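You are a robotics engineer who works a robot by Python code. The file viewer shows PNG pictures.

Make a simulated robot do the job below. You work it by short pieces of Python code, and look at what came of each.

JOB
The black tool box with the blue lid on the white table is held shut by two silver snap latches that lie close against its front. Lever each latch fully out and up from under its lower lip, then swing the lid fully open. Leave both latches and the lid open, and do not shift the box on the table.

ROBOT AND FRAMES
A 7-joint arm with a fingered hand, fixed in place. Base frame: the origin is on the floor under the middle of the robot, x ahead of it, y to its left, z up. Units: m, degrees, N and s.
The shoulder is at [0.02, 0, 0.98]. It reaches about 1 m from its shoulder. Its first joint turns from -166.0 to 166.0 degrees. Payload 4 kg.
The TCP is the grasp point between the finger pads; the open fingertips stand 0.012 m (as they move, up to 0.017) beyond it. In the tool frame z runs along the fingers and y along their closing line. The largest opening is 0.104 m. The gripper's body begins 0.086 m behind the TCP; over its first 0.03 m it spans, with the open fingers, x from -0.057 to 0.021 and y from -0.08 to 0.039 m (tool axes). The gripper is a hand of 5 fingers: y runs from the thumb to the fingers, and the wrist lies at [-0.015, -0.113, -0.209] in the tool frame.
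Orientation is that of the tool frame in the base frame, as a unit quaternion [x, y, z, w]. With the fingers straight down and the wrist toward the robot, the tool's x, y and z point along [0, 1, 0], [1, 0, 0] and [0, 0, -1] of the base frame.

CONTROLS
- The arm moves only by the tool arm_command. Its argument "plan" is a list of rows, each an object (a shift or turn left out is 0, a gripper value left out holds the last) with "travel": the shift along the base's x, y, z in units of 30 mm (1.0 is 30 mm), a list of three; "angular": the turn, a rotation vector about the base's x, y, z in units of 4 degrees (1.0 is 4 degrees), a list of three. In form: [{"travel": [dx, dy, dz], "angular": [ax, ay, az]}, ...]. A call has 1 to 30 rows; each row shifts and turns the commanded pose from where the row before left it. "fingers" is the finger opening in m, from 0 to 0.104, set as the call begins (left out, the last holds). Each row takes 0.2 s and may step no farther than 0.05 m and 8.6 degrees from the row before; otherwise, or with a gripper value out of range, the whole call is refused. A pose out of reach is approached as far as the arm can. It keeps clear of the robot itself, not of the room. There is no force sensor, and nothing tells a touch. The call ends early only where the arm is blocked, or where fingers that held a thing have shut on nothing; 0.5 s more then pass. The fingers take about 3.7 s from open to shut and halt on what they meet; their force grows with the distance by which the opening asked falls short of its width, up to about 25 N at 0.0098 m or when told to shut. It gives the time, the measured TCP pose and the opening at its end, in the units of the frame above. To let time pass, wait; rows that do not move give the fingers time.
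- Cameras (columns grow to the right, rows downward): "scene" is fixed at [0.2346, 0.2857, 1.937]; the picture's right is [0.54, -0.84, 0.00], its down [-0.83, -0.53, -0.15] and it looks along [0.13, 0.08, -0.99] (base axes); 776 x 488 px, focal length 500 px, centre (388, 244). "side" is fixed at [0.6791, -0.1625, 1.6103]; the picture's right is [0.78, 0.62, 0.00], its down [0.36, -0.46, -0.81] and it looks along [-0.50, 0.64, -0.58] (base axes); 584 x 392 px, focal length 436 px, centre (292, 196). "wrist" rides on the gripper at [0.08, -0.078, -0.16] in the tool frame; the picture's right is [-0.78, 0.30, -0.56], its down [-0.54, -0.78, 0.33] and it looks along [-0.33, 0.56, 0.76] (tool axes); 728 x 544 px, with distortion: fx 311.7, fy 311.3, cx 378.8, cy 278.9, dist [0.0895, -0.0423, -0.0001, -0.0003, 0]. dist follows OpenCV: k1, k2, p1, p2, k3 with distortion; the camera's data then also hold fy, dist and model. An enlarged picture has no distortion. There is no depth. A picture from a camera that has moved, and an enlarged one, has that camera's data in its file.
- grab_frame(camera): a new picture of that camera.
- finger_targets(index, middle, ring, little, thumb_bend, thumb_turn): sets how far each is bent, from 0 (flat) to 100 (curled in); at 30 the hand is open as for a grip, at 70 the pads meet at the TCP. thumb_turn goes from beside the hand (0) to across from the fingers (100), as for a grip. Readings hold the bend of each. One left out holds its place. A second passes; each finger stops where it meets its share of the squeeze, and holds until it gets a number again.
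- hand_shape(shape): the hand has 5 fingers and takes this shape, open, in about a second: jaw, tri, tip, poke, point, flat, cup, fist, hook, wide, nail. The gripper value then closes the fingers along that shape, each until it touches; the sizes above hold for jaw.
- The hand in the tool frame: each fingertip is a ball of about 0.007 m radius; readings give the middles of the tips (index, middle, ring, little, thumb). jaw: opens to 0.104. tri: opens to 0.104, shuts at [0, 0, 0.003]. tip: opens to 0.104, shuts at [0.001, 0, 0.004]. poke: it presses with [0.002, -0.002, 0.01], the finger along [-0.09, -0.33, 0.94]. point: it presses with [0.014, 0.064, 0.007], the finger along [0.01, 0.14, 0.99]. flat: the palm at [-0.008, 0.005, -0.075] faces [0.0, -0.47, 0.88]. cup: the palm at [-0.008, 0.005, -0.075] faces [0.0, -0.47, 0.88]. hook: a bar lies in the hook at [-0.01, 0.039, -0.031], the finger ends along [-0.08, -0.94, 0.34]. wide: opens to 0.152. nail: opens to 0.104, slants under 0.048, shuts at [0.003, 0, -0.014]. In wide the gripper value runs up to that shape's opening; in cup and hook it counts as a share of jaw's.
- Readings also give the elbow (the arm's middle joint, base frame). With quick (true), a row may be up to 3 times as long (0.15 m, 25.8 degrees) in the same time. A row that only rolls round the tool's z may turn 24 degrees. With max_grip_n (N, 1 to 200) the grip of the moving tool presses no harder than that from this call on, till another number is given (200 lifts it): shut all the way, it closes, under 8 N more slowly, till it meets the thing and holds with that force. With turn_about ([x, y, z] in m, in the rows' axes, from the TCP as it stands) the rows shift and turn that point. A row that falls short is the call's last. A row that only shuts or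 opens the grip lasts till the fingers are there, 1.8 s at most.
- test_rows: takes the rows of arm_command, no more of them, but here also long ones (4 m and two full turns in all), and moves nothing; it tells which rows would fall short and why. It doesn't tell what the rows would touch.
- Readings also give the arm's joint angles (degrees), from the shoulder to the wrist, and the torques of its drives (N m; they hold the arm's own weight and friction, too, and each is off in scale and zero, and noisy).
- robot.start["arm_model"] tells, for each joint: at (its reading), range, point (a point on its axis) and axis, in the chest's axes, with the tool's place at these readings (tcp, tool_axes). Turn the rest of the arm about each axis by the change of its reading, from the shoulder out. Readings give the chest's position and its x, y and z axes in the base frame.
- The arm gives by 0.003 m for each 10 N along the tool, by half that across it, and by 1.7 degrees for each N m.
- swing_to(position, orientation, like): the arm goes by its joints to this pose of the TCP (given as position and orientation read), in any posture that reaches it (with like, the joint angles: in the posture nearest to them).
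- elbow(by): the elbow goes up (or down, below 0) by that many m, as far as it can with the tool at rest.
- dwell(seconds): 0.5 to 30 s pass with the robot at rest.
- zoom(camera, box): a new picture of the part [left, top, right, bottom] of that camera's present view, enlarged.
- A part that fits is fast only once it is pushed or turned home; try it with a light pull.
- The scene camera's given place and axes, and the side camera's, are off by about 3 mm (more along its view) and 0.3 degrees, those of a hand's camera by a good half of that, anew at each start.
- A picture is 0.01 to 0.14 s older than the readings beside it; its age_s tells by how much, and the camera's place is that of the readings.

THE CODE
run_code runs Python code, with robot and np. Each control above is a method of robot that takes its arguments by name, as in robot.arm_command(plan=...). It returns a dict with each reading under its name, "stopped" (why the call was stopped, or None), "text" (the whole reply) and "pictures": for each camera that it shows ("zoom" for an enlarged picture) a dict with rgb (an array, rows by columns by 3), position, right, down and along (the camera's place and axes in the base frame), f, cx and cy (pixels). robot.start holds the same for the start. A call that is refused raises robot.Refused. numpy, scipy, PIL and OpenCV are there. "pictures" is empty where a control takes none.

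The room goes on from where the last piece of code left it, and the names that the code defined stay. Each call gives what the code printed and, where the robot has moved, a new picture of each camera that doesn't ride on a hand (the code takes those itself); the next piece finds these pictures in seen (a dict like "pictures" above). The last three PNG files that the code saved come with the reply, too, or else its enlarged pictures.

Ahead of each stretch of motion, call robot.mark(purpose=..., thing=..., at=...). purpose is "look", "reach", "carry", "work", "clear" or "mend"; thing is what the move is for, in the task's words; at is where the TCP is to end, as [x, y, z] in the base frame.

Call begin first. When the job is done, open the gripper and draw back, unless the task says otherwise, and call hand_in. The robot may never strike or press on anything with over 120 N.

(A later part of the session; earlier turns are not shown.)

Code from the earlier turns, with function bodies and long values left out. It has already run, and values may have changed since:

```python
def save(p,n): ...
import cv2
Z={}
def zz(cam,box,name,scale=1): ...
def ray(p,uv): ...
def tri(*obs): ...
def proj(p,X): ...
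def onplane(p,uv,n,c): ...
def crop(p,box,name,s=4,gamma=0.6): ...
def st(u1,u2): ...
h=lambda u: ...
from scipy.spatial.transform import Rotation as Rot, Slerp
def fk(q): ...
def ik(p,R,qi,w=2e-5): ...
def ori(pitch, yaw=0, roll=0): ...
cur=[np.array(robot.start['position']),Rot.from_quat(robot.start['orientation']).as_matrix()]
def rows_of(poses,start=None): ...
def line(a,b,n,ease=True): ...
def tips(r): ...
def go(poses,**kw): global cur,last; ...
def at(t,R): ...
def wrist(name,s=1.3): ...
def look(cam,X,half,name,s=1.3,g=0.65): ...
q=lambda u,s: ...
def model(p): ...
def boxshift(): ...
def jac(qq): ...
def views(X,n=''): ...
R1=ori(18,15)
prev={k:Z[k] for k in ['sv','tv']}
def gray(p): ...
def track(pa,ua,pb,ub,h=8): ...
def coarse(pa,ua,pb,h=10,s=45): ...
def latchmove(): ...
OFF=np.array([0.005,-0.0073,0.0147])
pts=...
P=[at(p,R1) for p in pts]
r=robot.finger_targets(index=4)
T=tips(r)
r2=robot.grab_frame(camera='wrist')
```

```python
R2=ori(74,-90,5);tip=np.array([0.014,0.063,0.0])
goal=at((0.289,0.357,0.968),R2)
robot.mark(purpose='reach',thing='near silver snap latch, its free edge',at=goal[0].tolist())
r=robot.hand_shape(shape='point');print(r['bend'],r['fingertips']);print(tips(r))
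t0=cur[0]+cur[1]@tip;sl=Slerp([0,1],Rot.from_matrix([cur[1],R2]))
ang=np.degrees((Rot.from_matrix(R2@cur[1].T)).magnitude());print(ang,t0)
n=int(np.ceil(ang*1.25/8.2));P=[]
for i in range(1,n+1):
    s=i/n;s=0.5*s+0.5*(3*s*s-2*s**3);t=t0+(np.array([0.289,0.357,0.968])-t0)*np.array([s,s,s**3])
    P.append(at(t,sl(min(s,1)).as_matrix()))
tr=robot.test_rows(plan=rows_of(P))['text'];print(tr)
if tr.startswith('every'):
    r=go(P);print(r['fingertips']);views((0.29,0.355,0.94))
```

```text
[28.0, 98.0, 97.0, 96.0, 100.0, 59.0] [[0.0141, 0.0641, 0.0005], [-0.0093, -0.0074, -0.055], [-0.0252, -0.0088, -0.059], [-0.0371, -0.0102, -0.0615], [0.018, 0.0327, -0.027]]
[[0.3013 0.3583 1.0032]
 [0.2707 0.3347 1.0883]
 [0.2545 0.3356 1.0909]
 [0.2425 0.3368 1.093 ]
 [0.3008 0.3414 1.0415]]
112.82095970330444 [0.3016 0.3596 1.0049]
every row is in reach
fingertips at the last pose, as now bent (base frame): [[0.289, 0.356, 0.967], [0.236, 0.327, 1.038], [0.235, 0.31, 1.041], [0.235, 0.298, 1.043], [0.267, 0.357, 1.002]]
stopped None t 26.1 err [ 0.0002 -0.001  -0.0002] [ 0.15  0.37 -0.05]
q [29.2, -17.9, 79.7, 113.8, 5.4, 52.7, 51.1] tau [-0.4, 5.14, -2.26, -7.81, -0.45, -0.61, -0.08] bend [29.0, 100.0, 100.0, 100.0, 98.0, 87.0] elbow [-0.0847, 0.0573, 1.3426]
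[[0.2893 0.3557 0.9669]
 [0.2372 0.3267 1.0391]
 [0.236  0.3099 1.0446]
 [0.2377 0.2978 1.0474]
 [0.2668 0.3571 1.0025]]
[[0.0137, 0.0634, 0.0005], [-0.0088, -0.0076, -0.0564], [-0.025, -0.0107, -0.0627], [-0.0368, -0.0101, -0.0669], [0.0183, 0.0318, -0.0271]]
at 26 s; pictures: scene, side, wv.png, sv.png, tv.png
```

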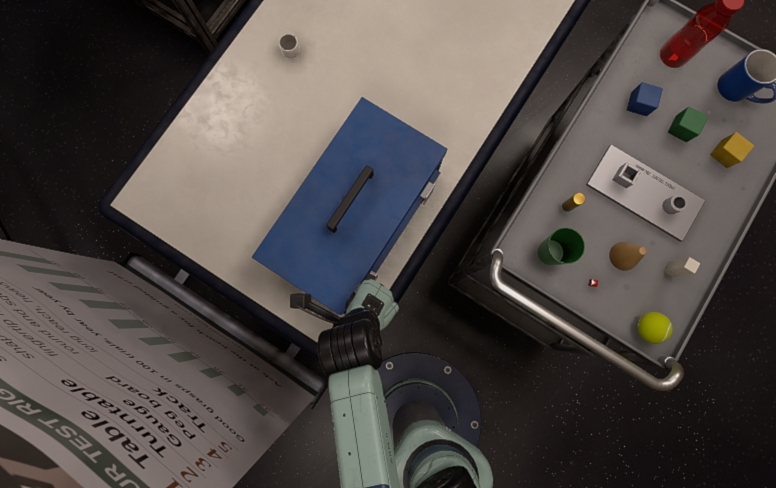

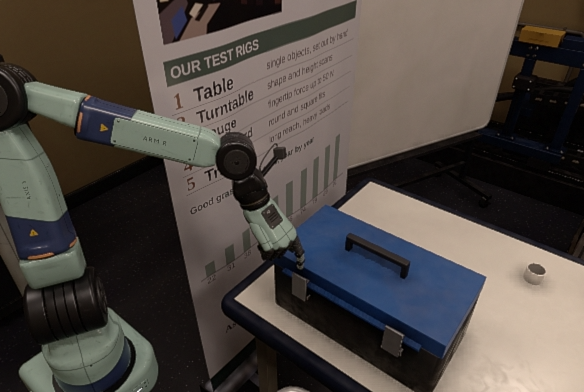

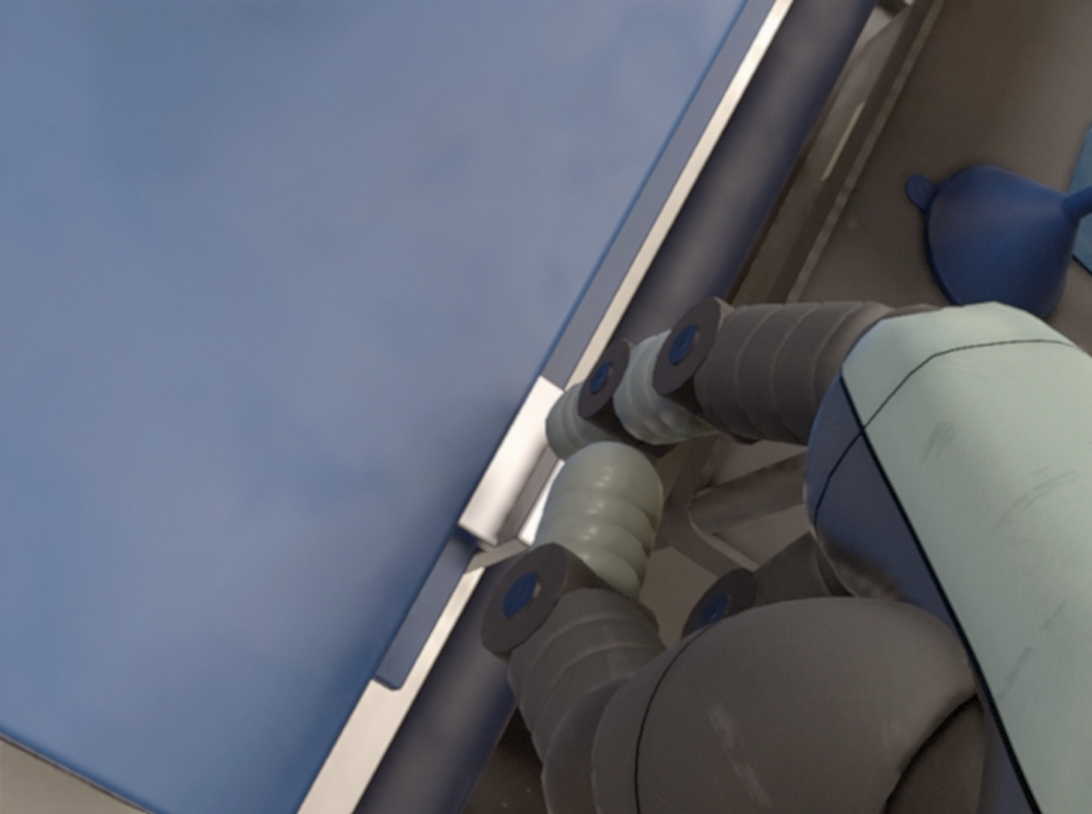

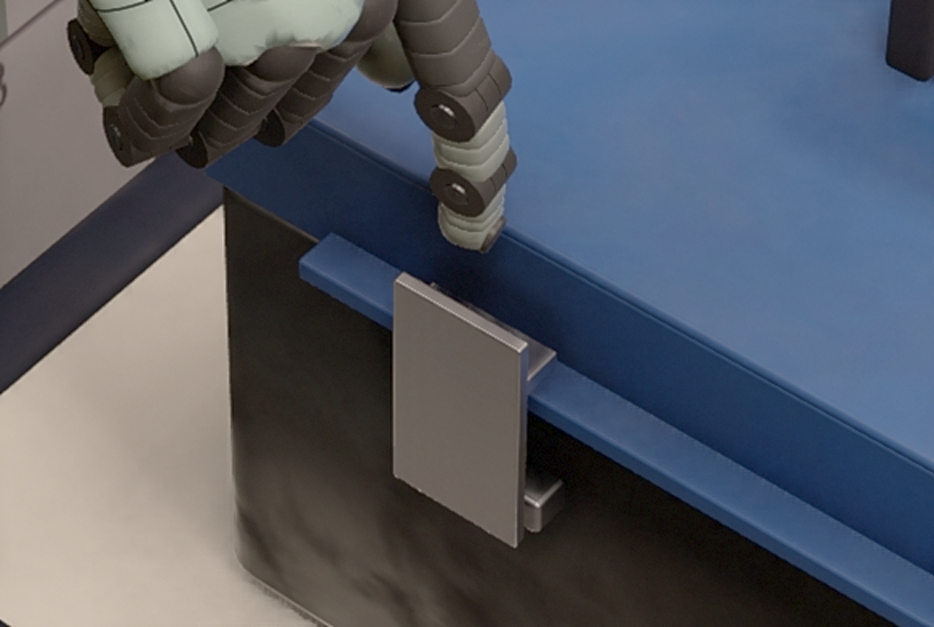

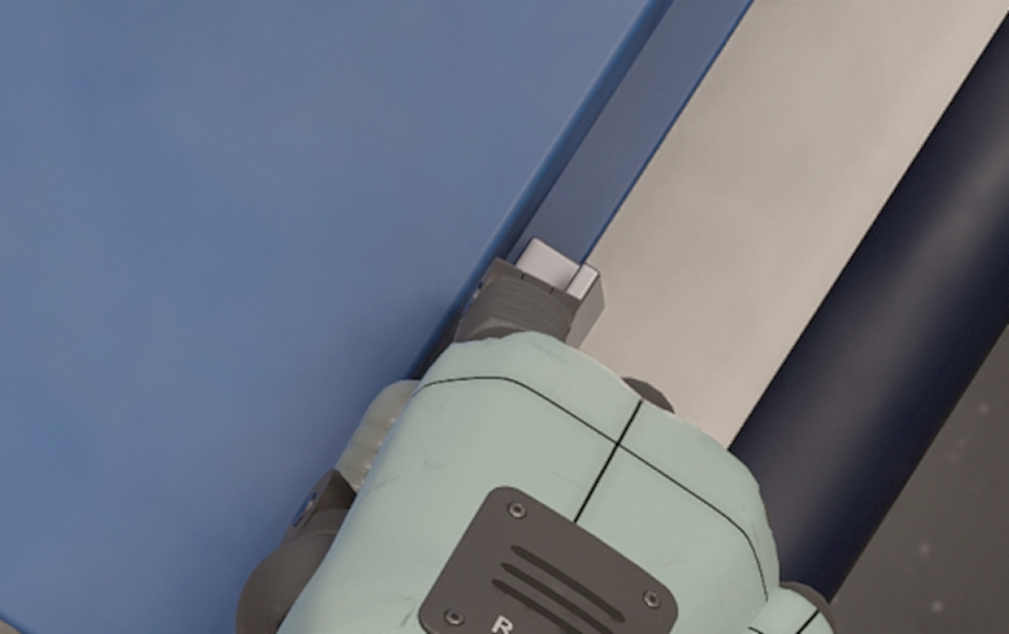

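```python
T=tips(r);print('seen',onplane(Z['sv'],q((470,222),1.6),[0,0,1],T[0][2]-OFF[2])+OFF,T[0])
tip=np.array(r['fingertips'][0])
pts=[(0.289,0.3585,0.961),(0.289,0.359,0.954),(0.289,0.359,0.9485),(0.289,0.358,0.9455),(0.289,0.355,0.9445),(0.289,0.352,0.944)]
P=[at(p,R2) for p in pts]
robot.mark(purpose='work',thing='near silver snap latch: lever it open',at=P[-1][0].tolist())
r=go(P);print(r['fingertips']);boxshift();views((0.29,0.345,0.92))
```

```text
seen [0.2881 0.3571 0.9669] [0.2893 0.3557 0.9669]
stopped None t 27.8 err [ 0.     -0.0013  0.0003] [0.18 0.18 0.18]
q [32.6, -17.7, 83.8, 116.7, 5.5, 48.5, 51.4] tau [-0.11, 5.44, -2.41, -6.74, -0.62, -0.21, -0.06] bend [29.0, 100.0, 100.0, 100.0, 98.0, 87.0] elbow [-0.0808, 0.0605, 1.341]
[[0.2891 0.3527 0.9449]
 [0.2367 0.3217 1.0163]
 [0.2355 0.3049 1.0217]
 [0.2373 0.2928 1.0245]
 [0.2662 0.3523 0.9797]]
[[0.0155, 0.0634, -0.0001], [-0.0088, -0.0076, -0.0564], [-0.025, -0.0107, -0.0627], [-0.0368, -0.0101, -0.0669], [0.0183, 0.0318, -0.0271]]
box shift mm [('t2', 1.0, array([0.24, 0.31], dtype=float32)), ('ref_bl', 0.999, array([0.82, 1.21], dtype=float32)), ('ref_s', 0.999, array([-0.41,  0.11], dtype=float32))]
at 28 s; pictures: scene, side, wv.png, sv.png, tv.png
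```

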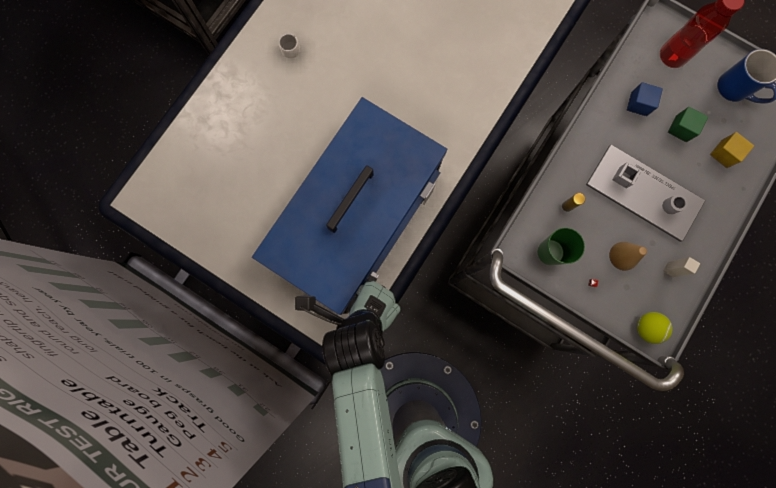

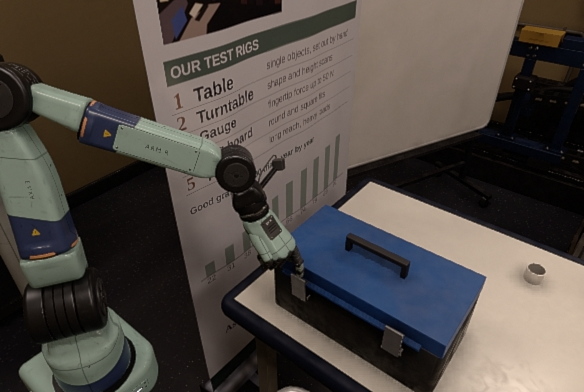

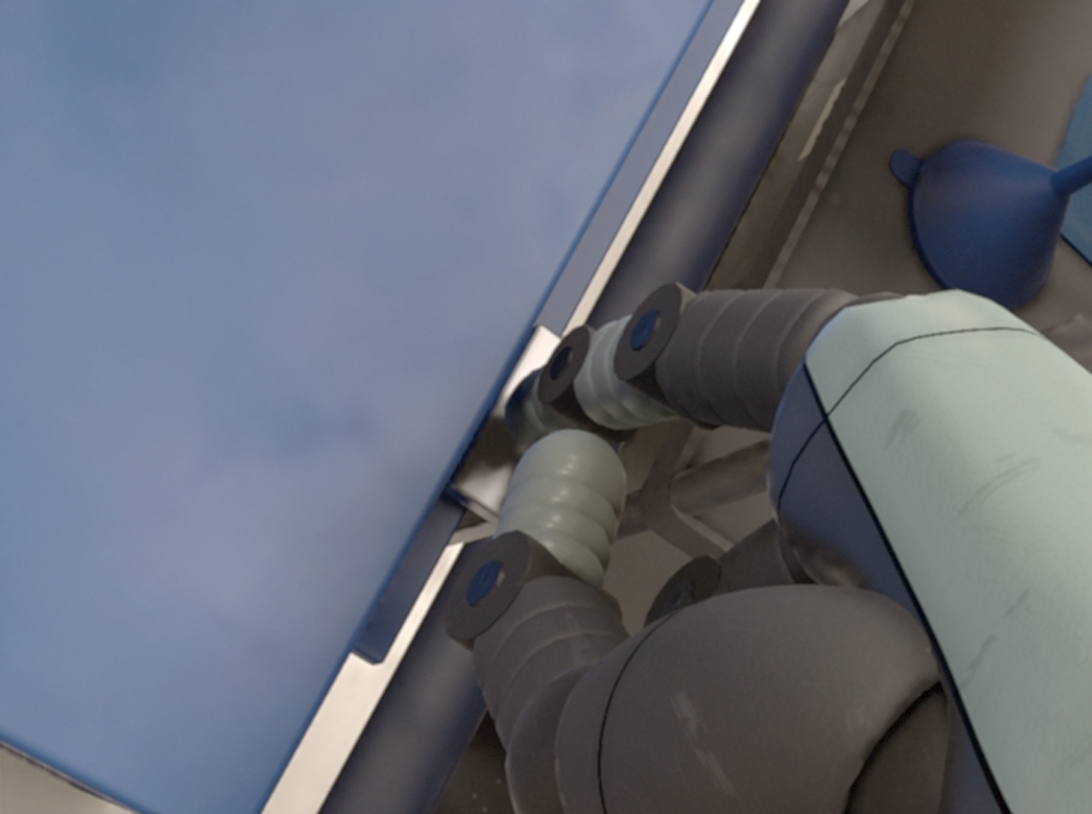

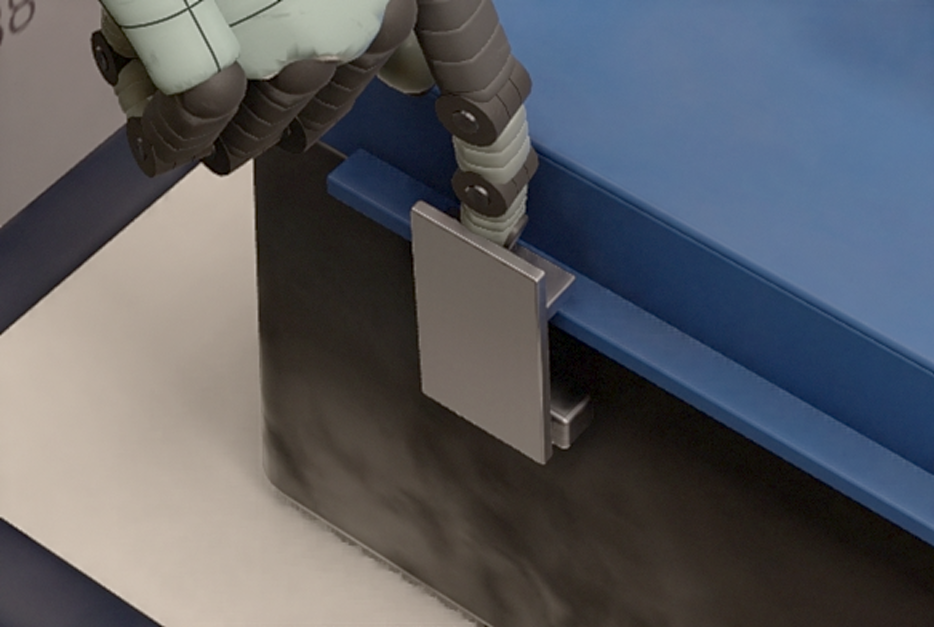

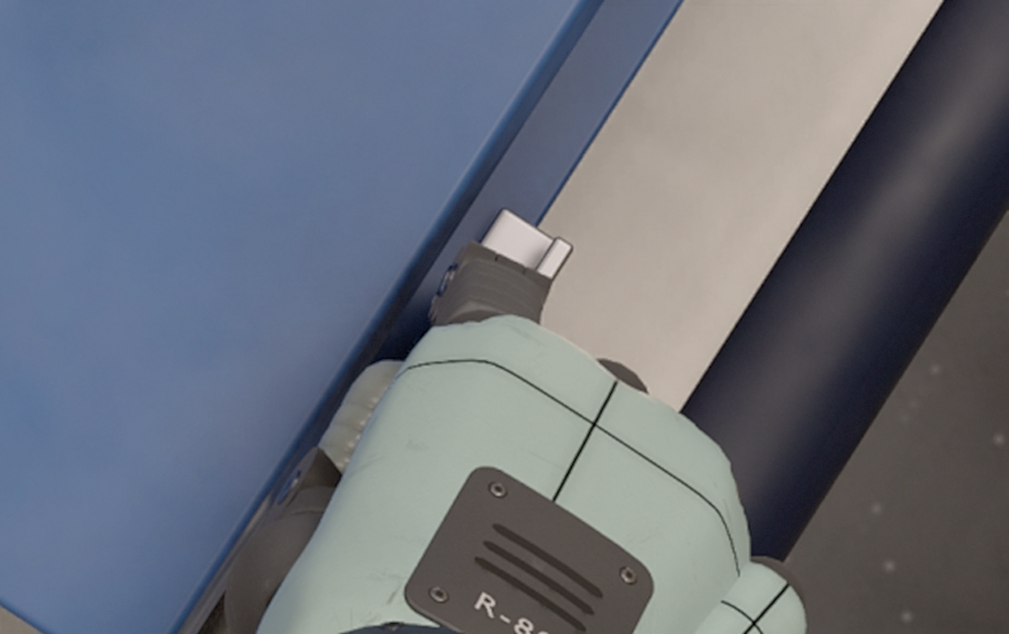

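```python
def arc(x,th,piv=(0.351,0.883),u=0.060,v=0.0085):
    t=np.radians(th);return (x,piv[0]-u*np.sin(t)+v*np.cos(t),piv[1]+u*np.cos(t)+v*np.sin(t))
P=[at(arc(0.289,th),R2) for th in [11,16,22,29,37,45,53,60,65]]
robot.mark(purpose='work',thing='near silver snap latch: lever it fully open',at=P[-1][0].tolist())
r=go(P);print(r['fingertips']);boxshift();views((0.29,0.325,0.90))
```

```text
stopped None t 30.4 err [-0.0013 -0.0021 -0.0001] [-0.11  0.12 -0.11]
q [22.0, -18.3, 69.7, 125.9, 6.5, 43.2, 46.3] tau [0.32, 2.43, -1.38, -7.84, -0.38, -0.43, -0.02] bend [29.0, 100.0, 100.0, 100.0, 98.0, 87.0] elbow [-0.0903, 0.0475, 1.3399]
[[0.2875 0.2974 0.9161]
 [0.2352 0.2693 0.988 ]
 [0.234  0.2526 0.9935]
 [0.2357 0.2405 0.9964]
 [0.265  0.2996 0.9514]]
[[0.0132, 0.0631, 0.0003], [-0.0088, -0.0076, -0.0564], [-0.025, -0.0107, -0.0627], [-0.0368, -0.0101, -0.0669], [0.0183, 0.0318, -0.0271]]
box shift mm [('t2', 1.0, array([0.24, 0.31], dtype=float32)), ('ref_bl', 0.999, array([0.83, 1.21], dtype=float32)), ('ref_s', 0.999, array([-0.41,  0.1 ], dtype=float32))]
at 30 s; pictures: scene, side, wv.png, sv.png, tv.png
```

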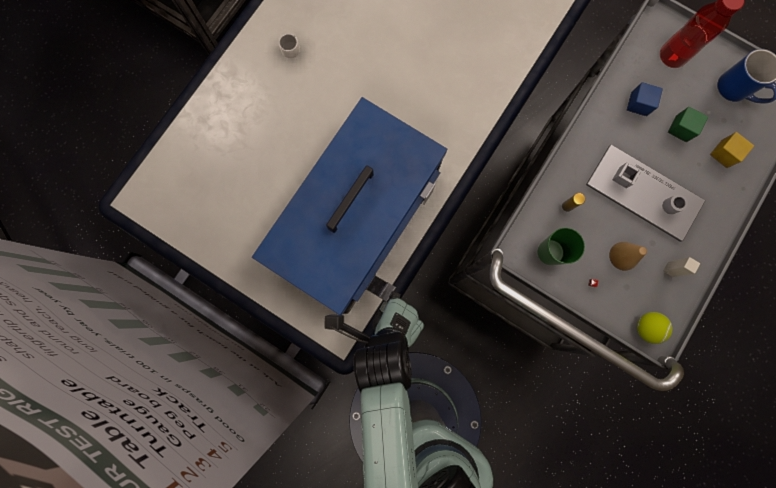

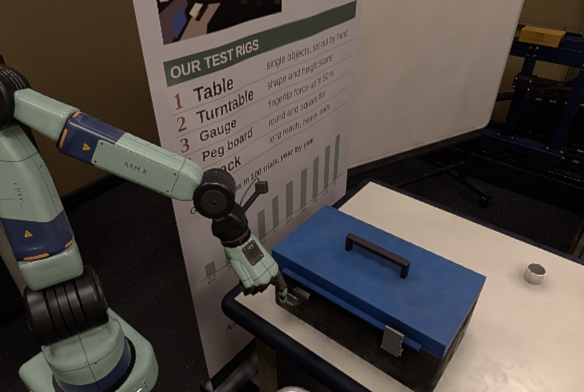

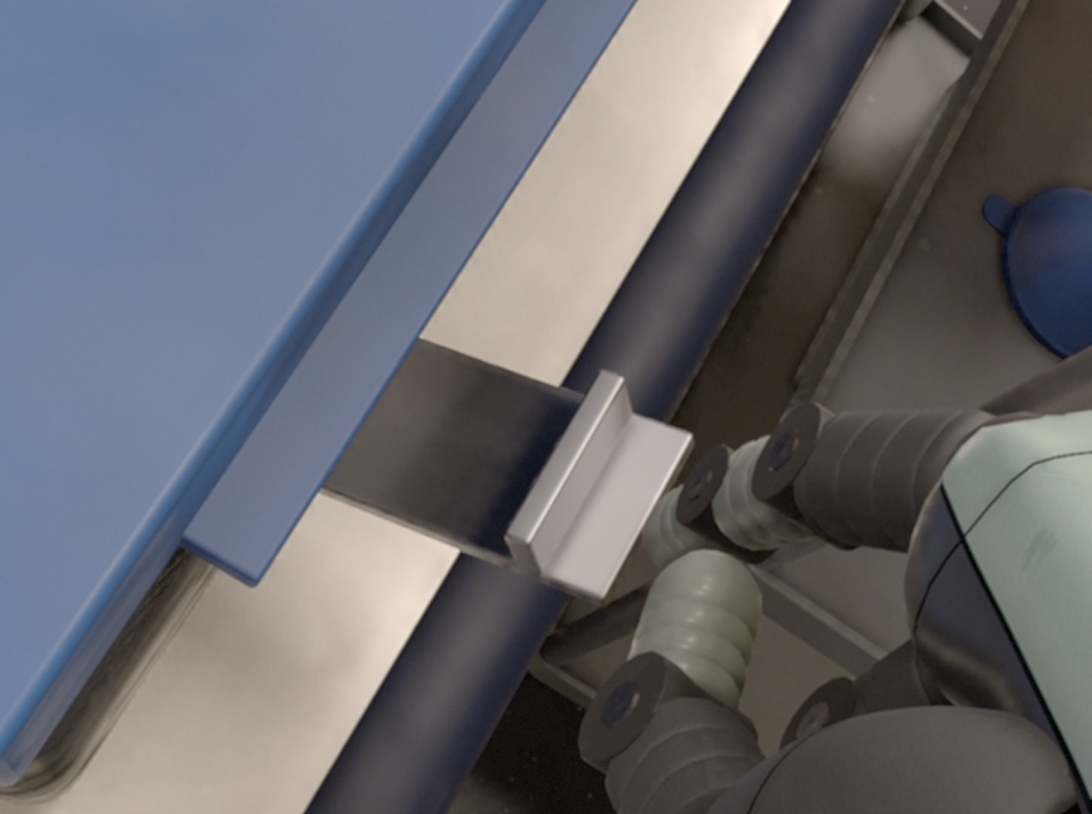

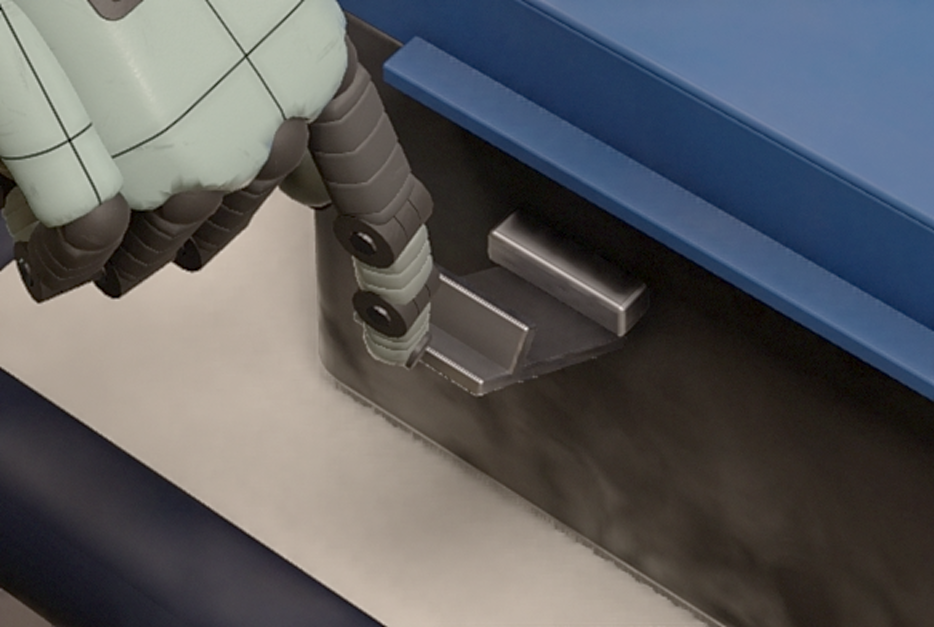

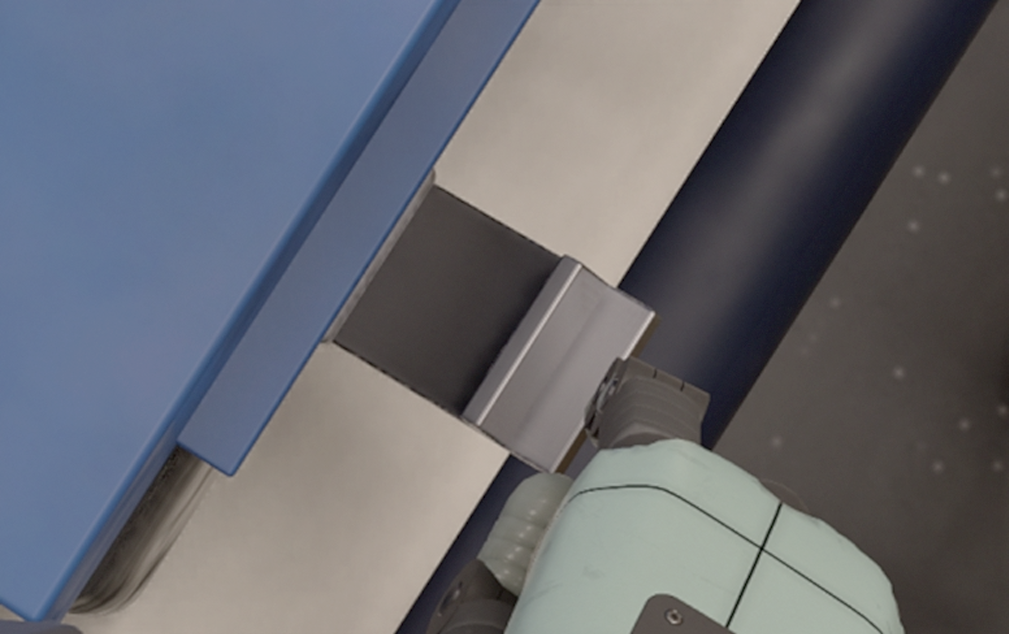

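```python
A,e=tri((Z['sv'],q((482,382),1.6)),(Z['tv'],q((654,313),1.3)));print('plate top back right',A+OFF,e)
B,e=tri((Z['sv'],q((529,328),1.6)),(Z['tv'],q((580,263),1.3)));print('hook top back right',B+OFF,e)
A0,e=tri((Z['svb'],q((557,231),1.6)),(prev['tv'],q((519+8.7*1.3,209+3.6*1.3),1.3)));print(A0+OFF,e)
B0,e=tri((Z['svb'],q((584,240),1.6)),(prev['tv'],q((467+8.7*1.3,184+3.6*1.3),1.3)));print(B0+OFF,e)
C0=onplane(Z['svb'],q((543,435),1.6),[1,0,0],A0[0]+0.0015);C1=onplane(Z['sv'],q((622,341),1.6),[1,0,0],A0[0]+0.0015);D1=onplane(Z['sv'],q((479,396),1.6),[1,0,0],A0[0]+0.0015)
print(C0+OFF,C1+OFF,D1+OFF,np.degrees(np.arctan2(C1[1]-D1[1],D1[2]-C1[2])))
th=np.arctan2(C1[1]-D1[1],D1[2]-C1[2]);Rm=np.array([[np.cos(th),-np.sin(th)],[np.sin(th),np.cos(th)]])
for a,b in [(A0,A),(B0,B)]: print('pivot',np.linalg.solve(np.eye(2)-Rm,b[1:]-Rm@a[1:])+OFF[1:])
```

```text
plate top back right [0.3071 0.3036 0.9091] [0.002, 0.002]
hook top back right [0.3074 0.3202 0.9123] [0.0021, 0.0021]
[0.3078 0.3503 0.946 ] [0.0021, 0.0021]
[0.3073 0.3617 0.9333] [0.002, 0.002]
[0.3093 0.3484 0.8805] [0.3093 0.3576 0.8756] [0.3093 0.3031 0.9067] 60.22629946413243
pivot [0.3587 0.8873]
pivot [0.3591 0.887 ]
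at 30 s; pictures: none, as the robot has not moved
```

```python
L60={k:Z[k] for k in ['sv','tv']}
def arc(x,th,piv=(0.3595,0.887),u=0.056,v=-0.0015):
    t=np.radians(th);return (x,piv[0]-u*np.sin(t)+v*np.cos(t),piv[1]+u*np.cos(t)+v*np.sin(t))
pts=[(0.289,0.304,0.919),(0.289,0.309,0.918),arc(0.289,60),arc(0.289,65)]
P=[at(p,R2) for p in pts]
robot.mark(purpose='work',thing='near silver snap latch: press it to its open stop',at=P[-1][0].tolist())
r=go(P);print(r['fingertips']);boxshift();views((0.29,0.325,0.90))
def lang():
    a0=q((482,387),1.6);a1,c=track(L60['sv'],a0,Z['sv'],coarse(L60['sv'],a0,Z['sv'],h=7,s=30),h=6)
    f=lambda p,u:(lambda X:np.degrees(np.arctan2(0.359-X[1],X[2]-0.887)))(onplane(p,u,[1,0,0],A0[0]+0.0015)+OFF)
    print('latch angle',60.2+f(Z['sv'],a1)-f(L60['sv'],a0),c)
lang()
```

```text
stopped None t 31.7 err [-0.0002 -0.0007 -0.0002] [-0.11  0.12 -0.11]
q [25.9, -17.2, 75.2, 125.4, 5.2, 42.1, 48.7] tau [0.12, 3.68, -1.38, -7.1, -0.28, -0.59, -0.03] bend [29.0, 100.0, 100.0, 100.0, 98.0, 87.0] elbow [-0.0825, 0.0465, 1.3407]
[[0.2886 0.3067 0.9092]
 [0.2363 0.2786 0.9811]
 [0.2351 0.2619 0.9866]
 [0.2368 0.2498 0.9895]
 [0.2661 0.3089 0.9445]]
[[0.0132, 0.0631, 0.0003], [-0.0088, -0.0076, -0.0564], [-0.025, -0.0107, -0.0627], [-0.0368, -0.0101, -0.0669], [0.0183, 0.0318, -0.0271]]
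box shift mm [('t2', 1.0, array([0.24, 0.31], dtype=float32)), ('ref_bl', 0.999, array([0.83, 1.21], dtype=float32)), ('ref_s', 0.999, array([-0.41,  0.11], dtype=float32))]
latch angle 66.66879735038836 0.9238531311785589
at 32 s; pictures: scene, side, wv.png, sv.png, tv.png
```

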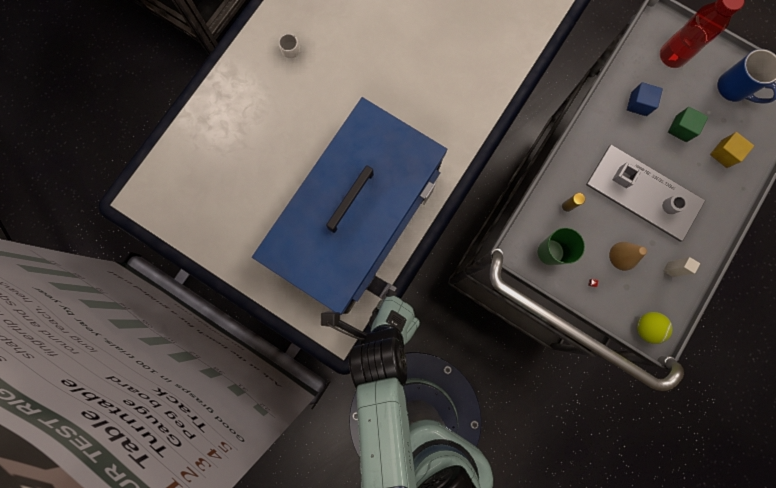

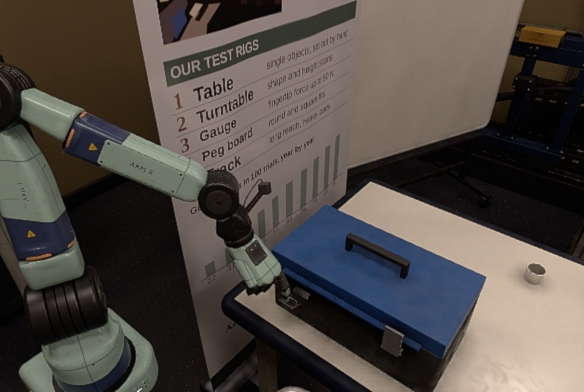

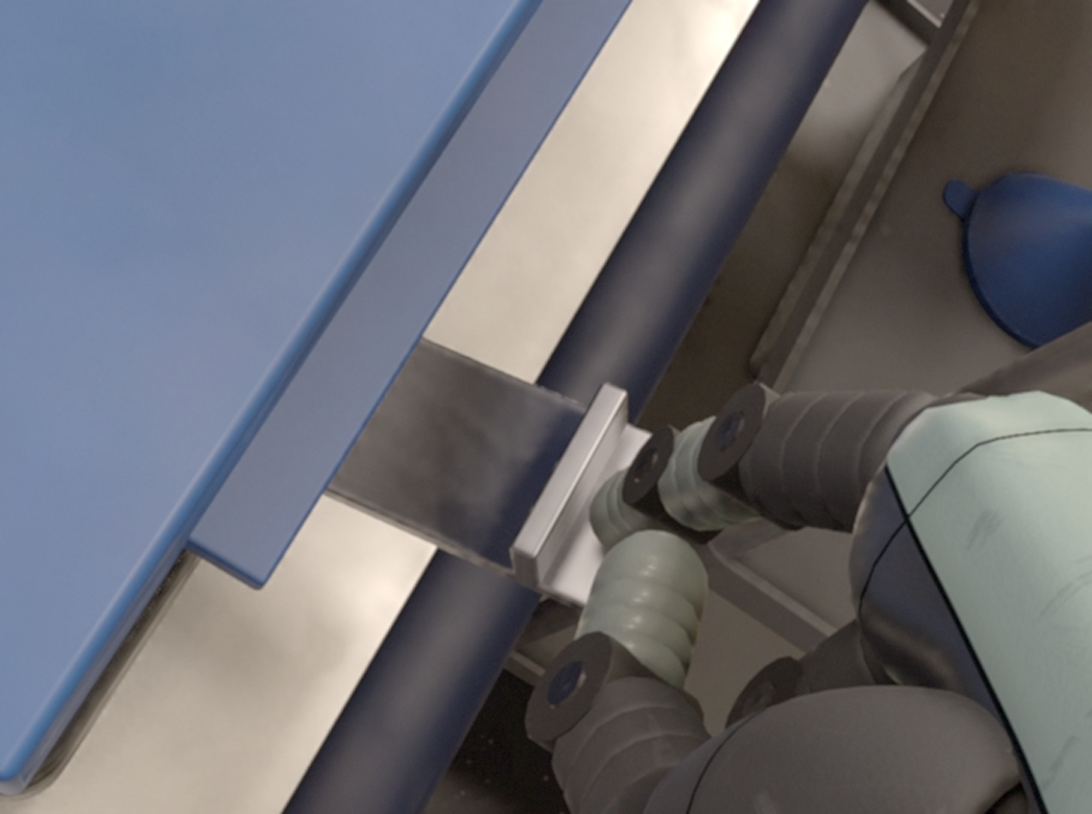

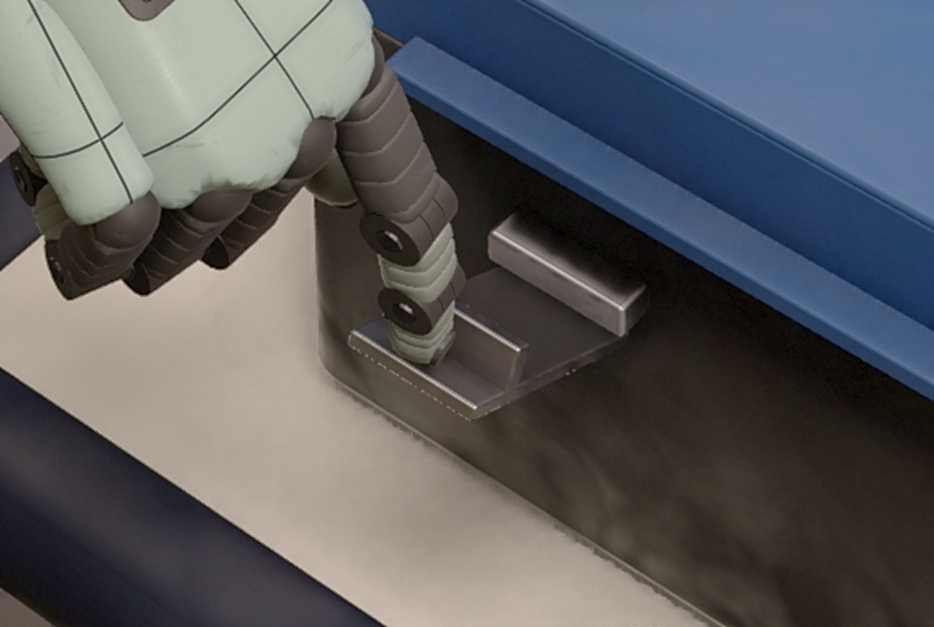

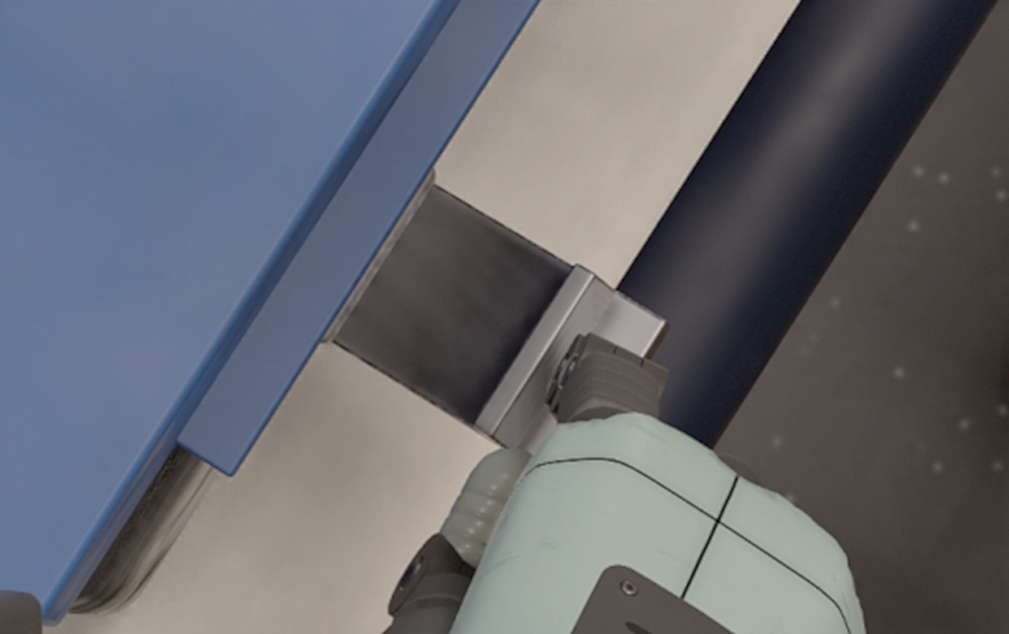

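```python
def lang(x=None,name='sv'):
    # fit the angle by the bright top edge of the plate
    p=Z[name];G=gray(p);x=x or A0[0]+OFF[0]-0.018;best=[]
    for th in np.arange(30,150,0.25):
        t=np.radians(th);s=0
        for u,v in [(0.059,-0.0087),(0.0463,0.0027)]:
            X=np.array([[xx,0.359-u*np.sin(t)+v*np.cos(t),0.887+u*np.cos(t)+v*np.sin(t)] for xx in np.linspace(x+0.006,x+0.016,12)])-OFF
            U=proj(p,X).astype('float32');f=lambda d:cv2.remap(G,U[None,:,0]+d[0],U[None,:,1]+d[1],cv2.INTER_LINEAR).mean()
            s+=2*f((0,0))-f((1.5,-2.5))-f((-1.5,2.5))
        best.append((s,th))
    return max(best)
th=65
for nxt in [75,84,92,100,108]:
    P=[at(arc(0.289,t,u=0.0565),R2) for t in np.linspace(th,nxt,3)[1:]];th=nxt
    robot.mark(purpose='work',thing='near silver snap latch: swing it to its open stop',at=P[-1][0].tolist())
    r=go(P);look('side',np.array((0.29,0.325,0.89))-OFF,50,'sv',1.6);print(nxt,lang(),r['fingertips'][0])
    if tips(r)[0][2]-arc(0.289,nxt,u=0.0565)[2]>0.0009 or r['joint torques'][3]>-5.5: break
boxshift();views((0.29,0.325,0.89))
```

```text
stopped None t 32.6 err [ 0.0008 -0.0007  0.0006] [-0.11  0.12 -0.11]
q [27.4, -16.8, 76.7, 126.6, 4.8, 40.3, 49.0] tau [-0.48, 2.63, -1.74, -7.02, -0.19, -0.58, -0.1] bend [29.0, 100.0, 100.0, 100.0, 98.0, 87.0] elbow [-0.0782, 0.0491, 1.3431]
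[[0.2896 0.3031 0.9009]
 [0.2373 0.275  0.9728]
 [0.2361 0.2583 0.9783]
 [0.2378 0.2462 0.9812]
 [0.2671 0.3053 0.9362]]
75 (np.float32(0.694404), np.float64(75.25)) [0.0132, 0.0631, 0.0003]
stopped None t 33.6 err [ 0.0008 -0.      0.0022] [ 0.01 -0.63  0.09]
q [29.2, -16.8, 78.8, 127.5, 4.3, 38.3, 49.7] tau [-0.21, 3.74, -1.44, -4.98, -0.07, -0.14, -0.05] bend [29.0, 100.0, 100.0, 100.0, 98.0, 87.0] elbow [-0.0786, 0.0516, 1.3425]
[[0.2892 0.3041 0.8952]
 [0.2367 0.2742 0.9657]
 [0.2354 0.2575 0.9712]
 [0.2371 0.2454 0.974 ]
 [0.2668 0.3047 0.9295]]
84 (np.float32(0.6076597), np.float64(81.75)) [0.0147, 0.0624, -0.0001]
box shift mm [('t2', 1.0, array([0.24, 0.32], dtype=float32)), ('ref_bl', 0.999, array([0.83, 1.22], dtype=float32)), ('ref_s', 0.999, array([-0.41,  0.1 ], dtype=float32))]
at 34 s; pictures: scene, side, wv.png, sv.png, tv.png
```

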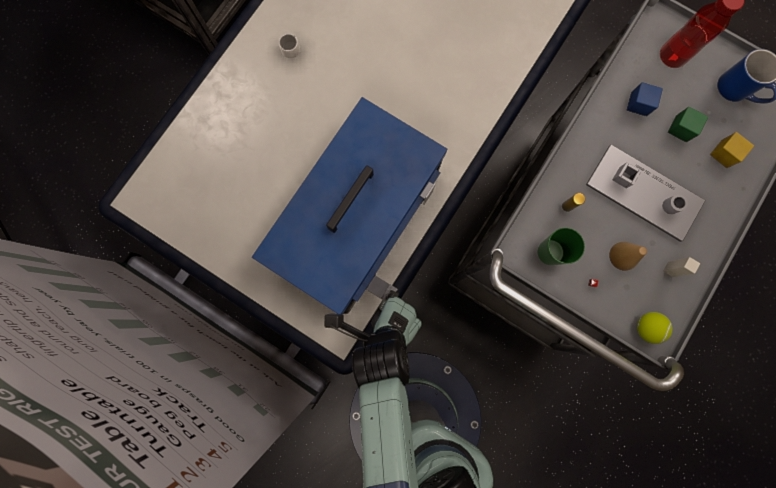

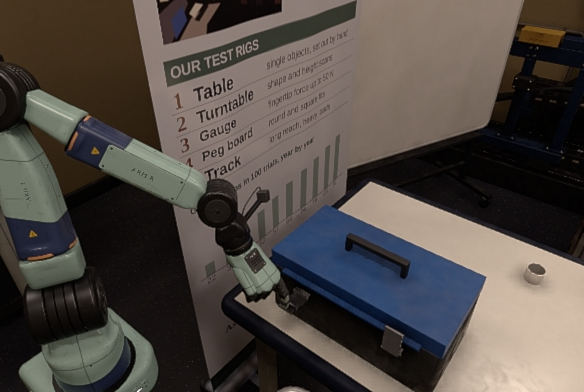

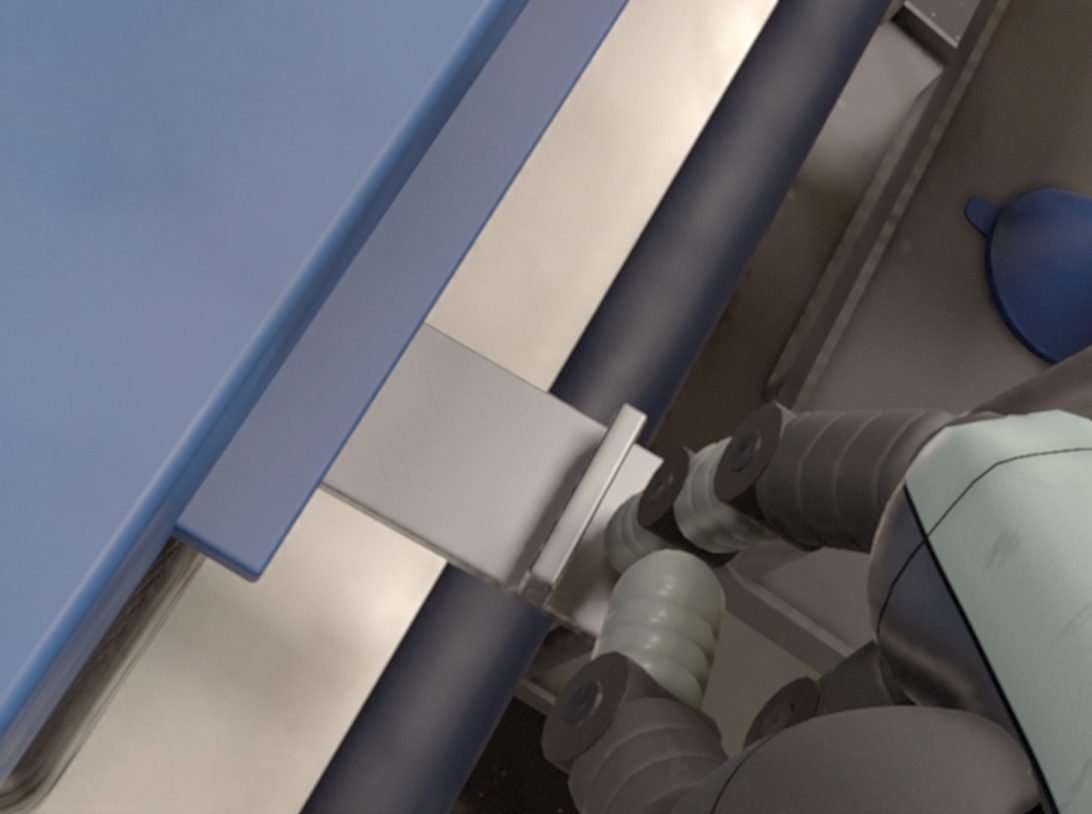

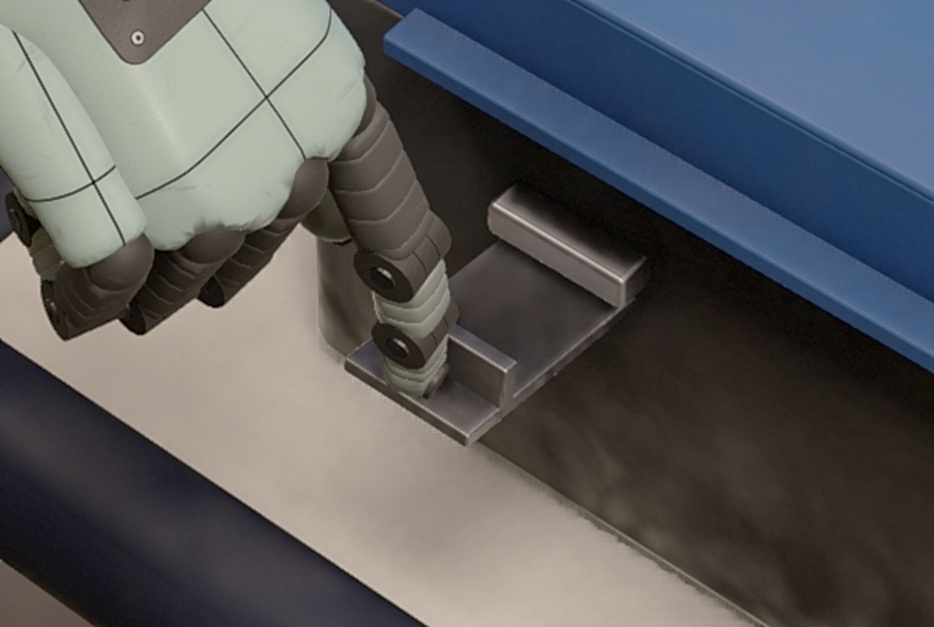

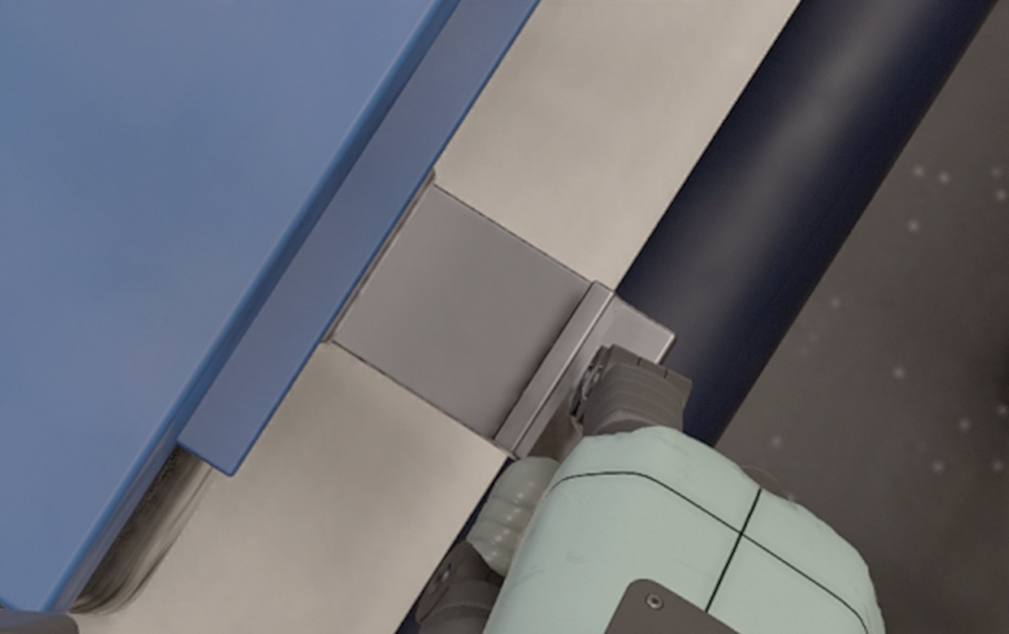

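```python
from scipy.interpolate import PchipInterpolator
def spline(pts,n):
    pts=np.array(pts,float);d=np.r_[0,np.cumsum(np.linalg.norm(np.diff(pts[:,:3],axis=0),axis=1))];f=PchipInterpolator(d/d[-1],pts)
    s=np.arange(1,n+1)/n;return f(np.clip(0.4*s+0.6*(3*s*s-2*s**3),0,1))
pts=spline([cur[0]+cur[1]@tip,(0.292,0.303,0.915),(0.33,0.312,0.952),(0.42,0.338,0.978),(0.495,0.356,0.98),(0.5125,0.3585,0.964)],12)
P=[at(p,R2) for p in pts]
robot.mark(purpose='reach',thing='far silver snap latch, its free edge',at=P[-1][0].tolist())
r=go(P);boxshift()
look('side',np.array((0.29,0.325,0.89))-OFF,50,'sv',1.6);print('near latch',lang())
views((0.513,0.35,0.935))
print(proj(Z['sv'],tips(r)[0]-OFF)*1.6)
```

```text
stopped None t 36.6 err [-0.0014 -0.0024  0.0007] [-0.03  0.2  -0.12]
q [99.4, -30.4, 121.2, 89.4, 23.9, 54.1, 20.5] tau [0.05, 17.93, -3.14, -7.66, -0.04, -0.72, -0.07] bend [29.0, 100.0, 100.0, 100.0, 98.0, 87.0] elbow [0.0525, 0.1899, 1.3052]
[[0.5114 0.3557 0.9651]
 [0.4587 0.3272 1.0367]
 [0.4574 0.3105 1.0422]
 [0.4592 0.2984 1.045 ]
 [0.4884 0.3576 1.0001]]
box shift mm [('t2', 0.999, array([0.22, 0.38], dtype=float32)), ('ref_bl', 0.999, array([0.83, 1.21], dtype=float32)), ('ref_s', 1.0, array([-0.41,  0.06], dtype=float32))]
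near latch (np.float32(0.49576575), np.float64(81.75))
[[498.7521 200.4337]]
at 37 s; pictures: scene, side, wv.png, sv.png, tv.png
```

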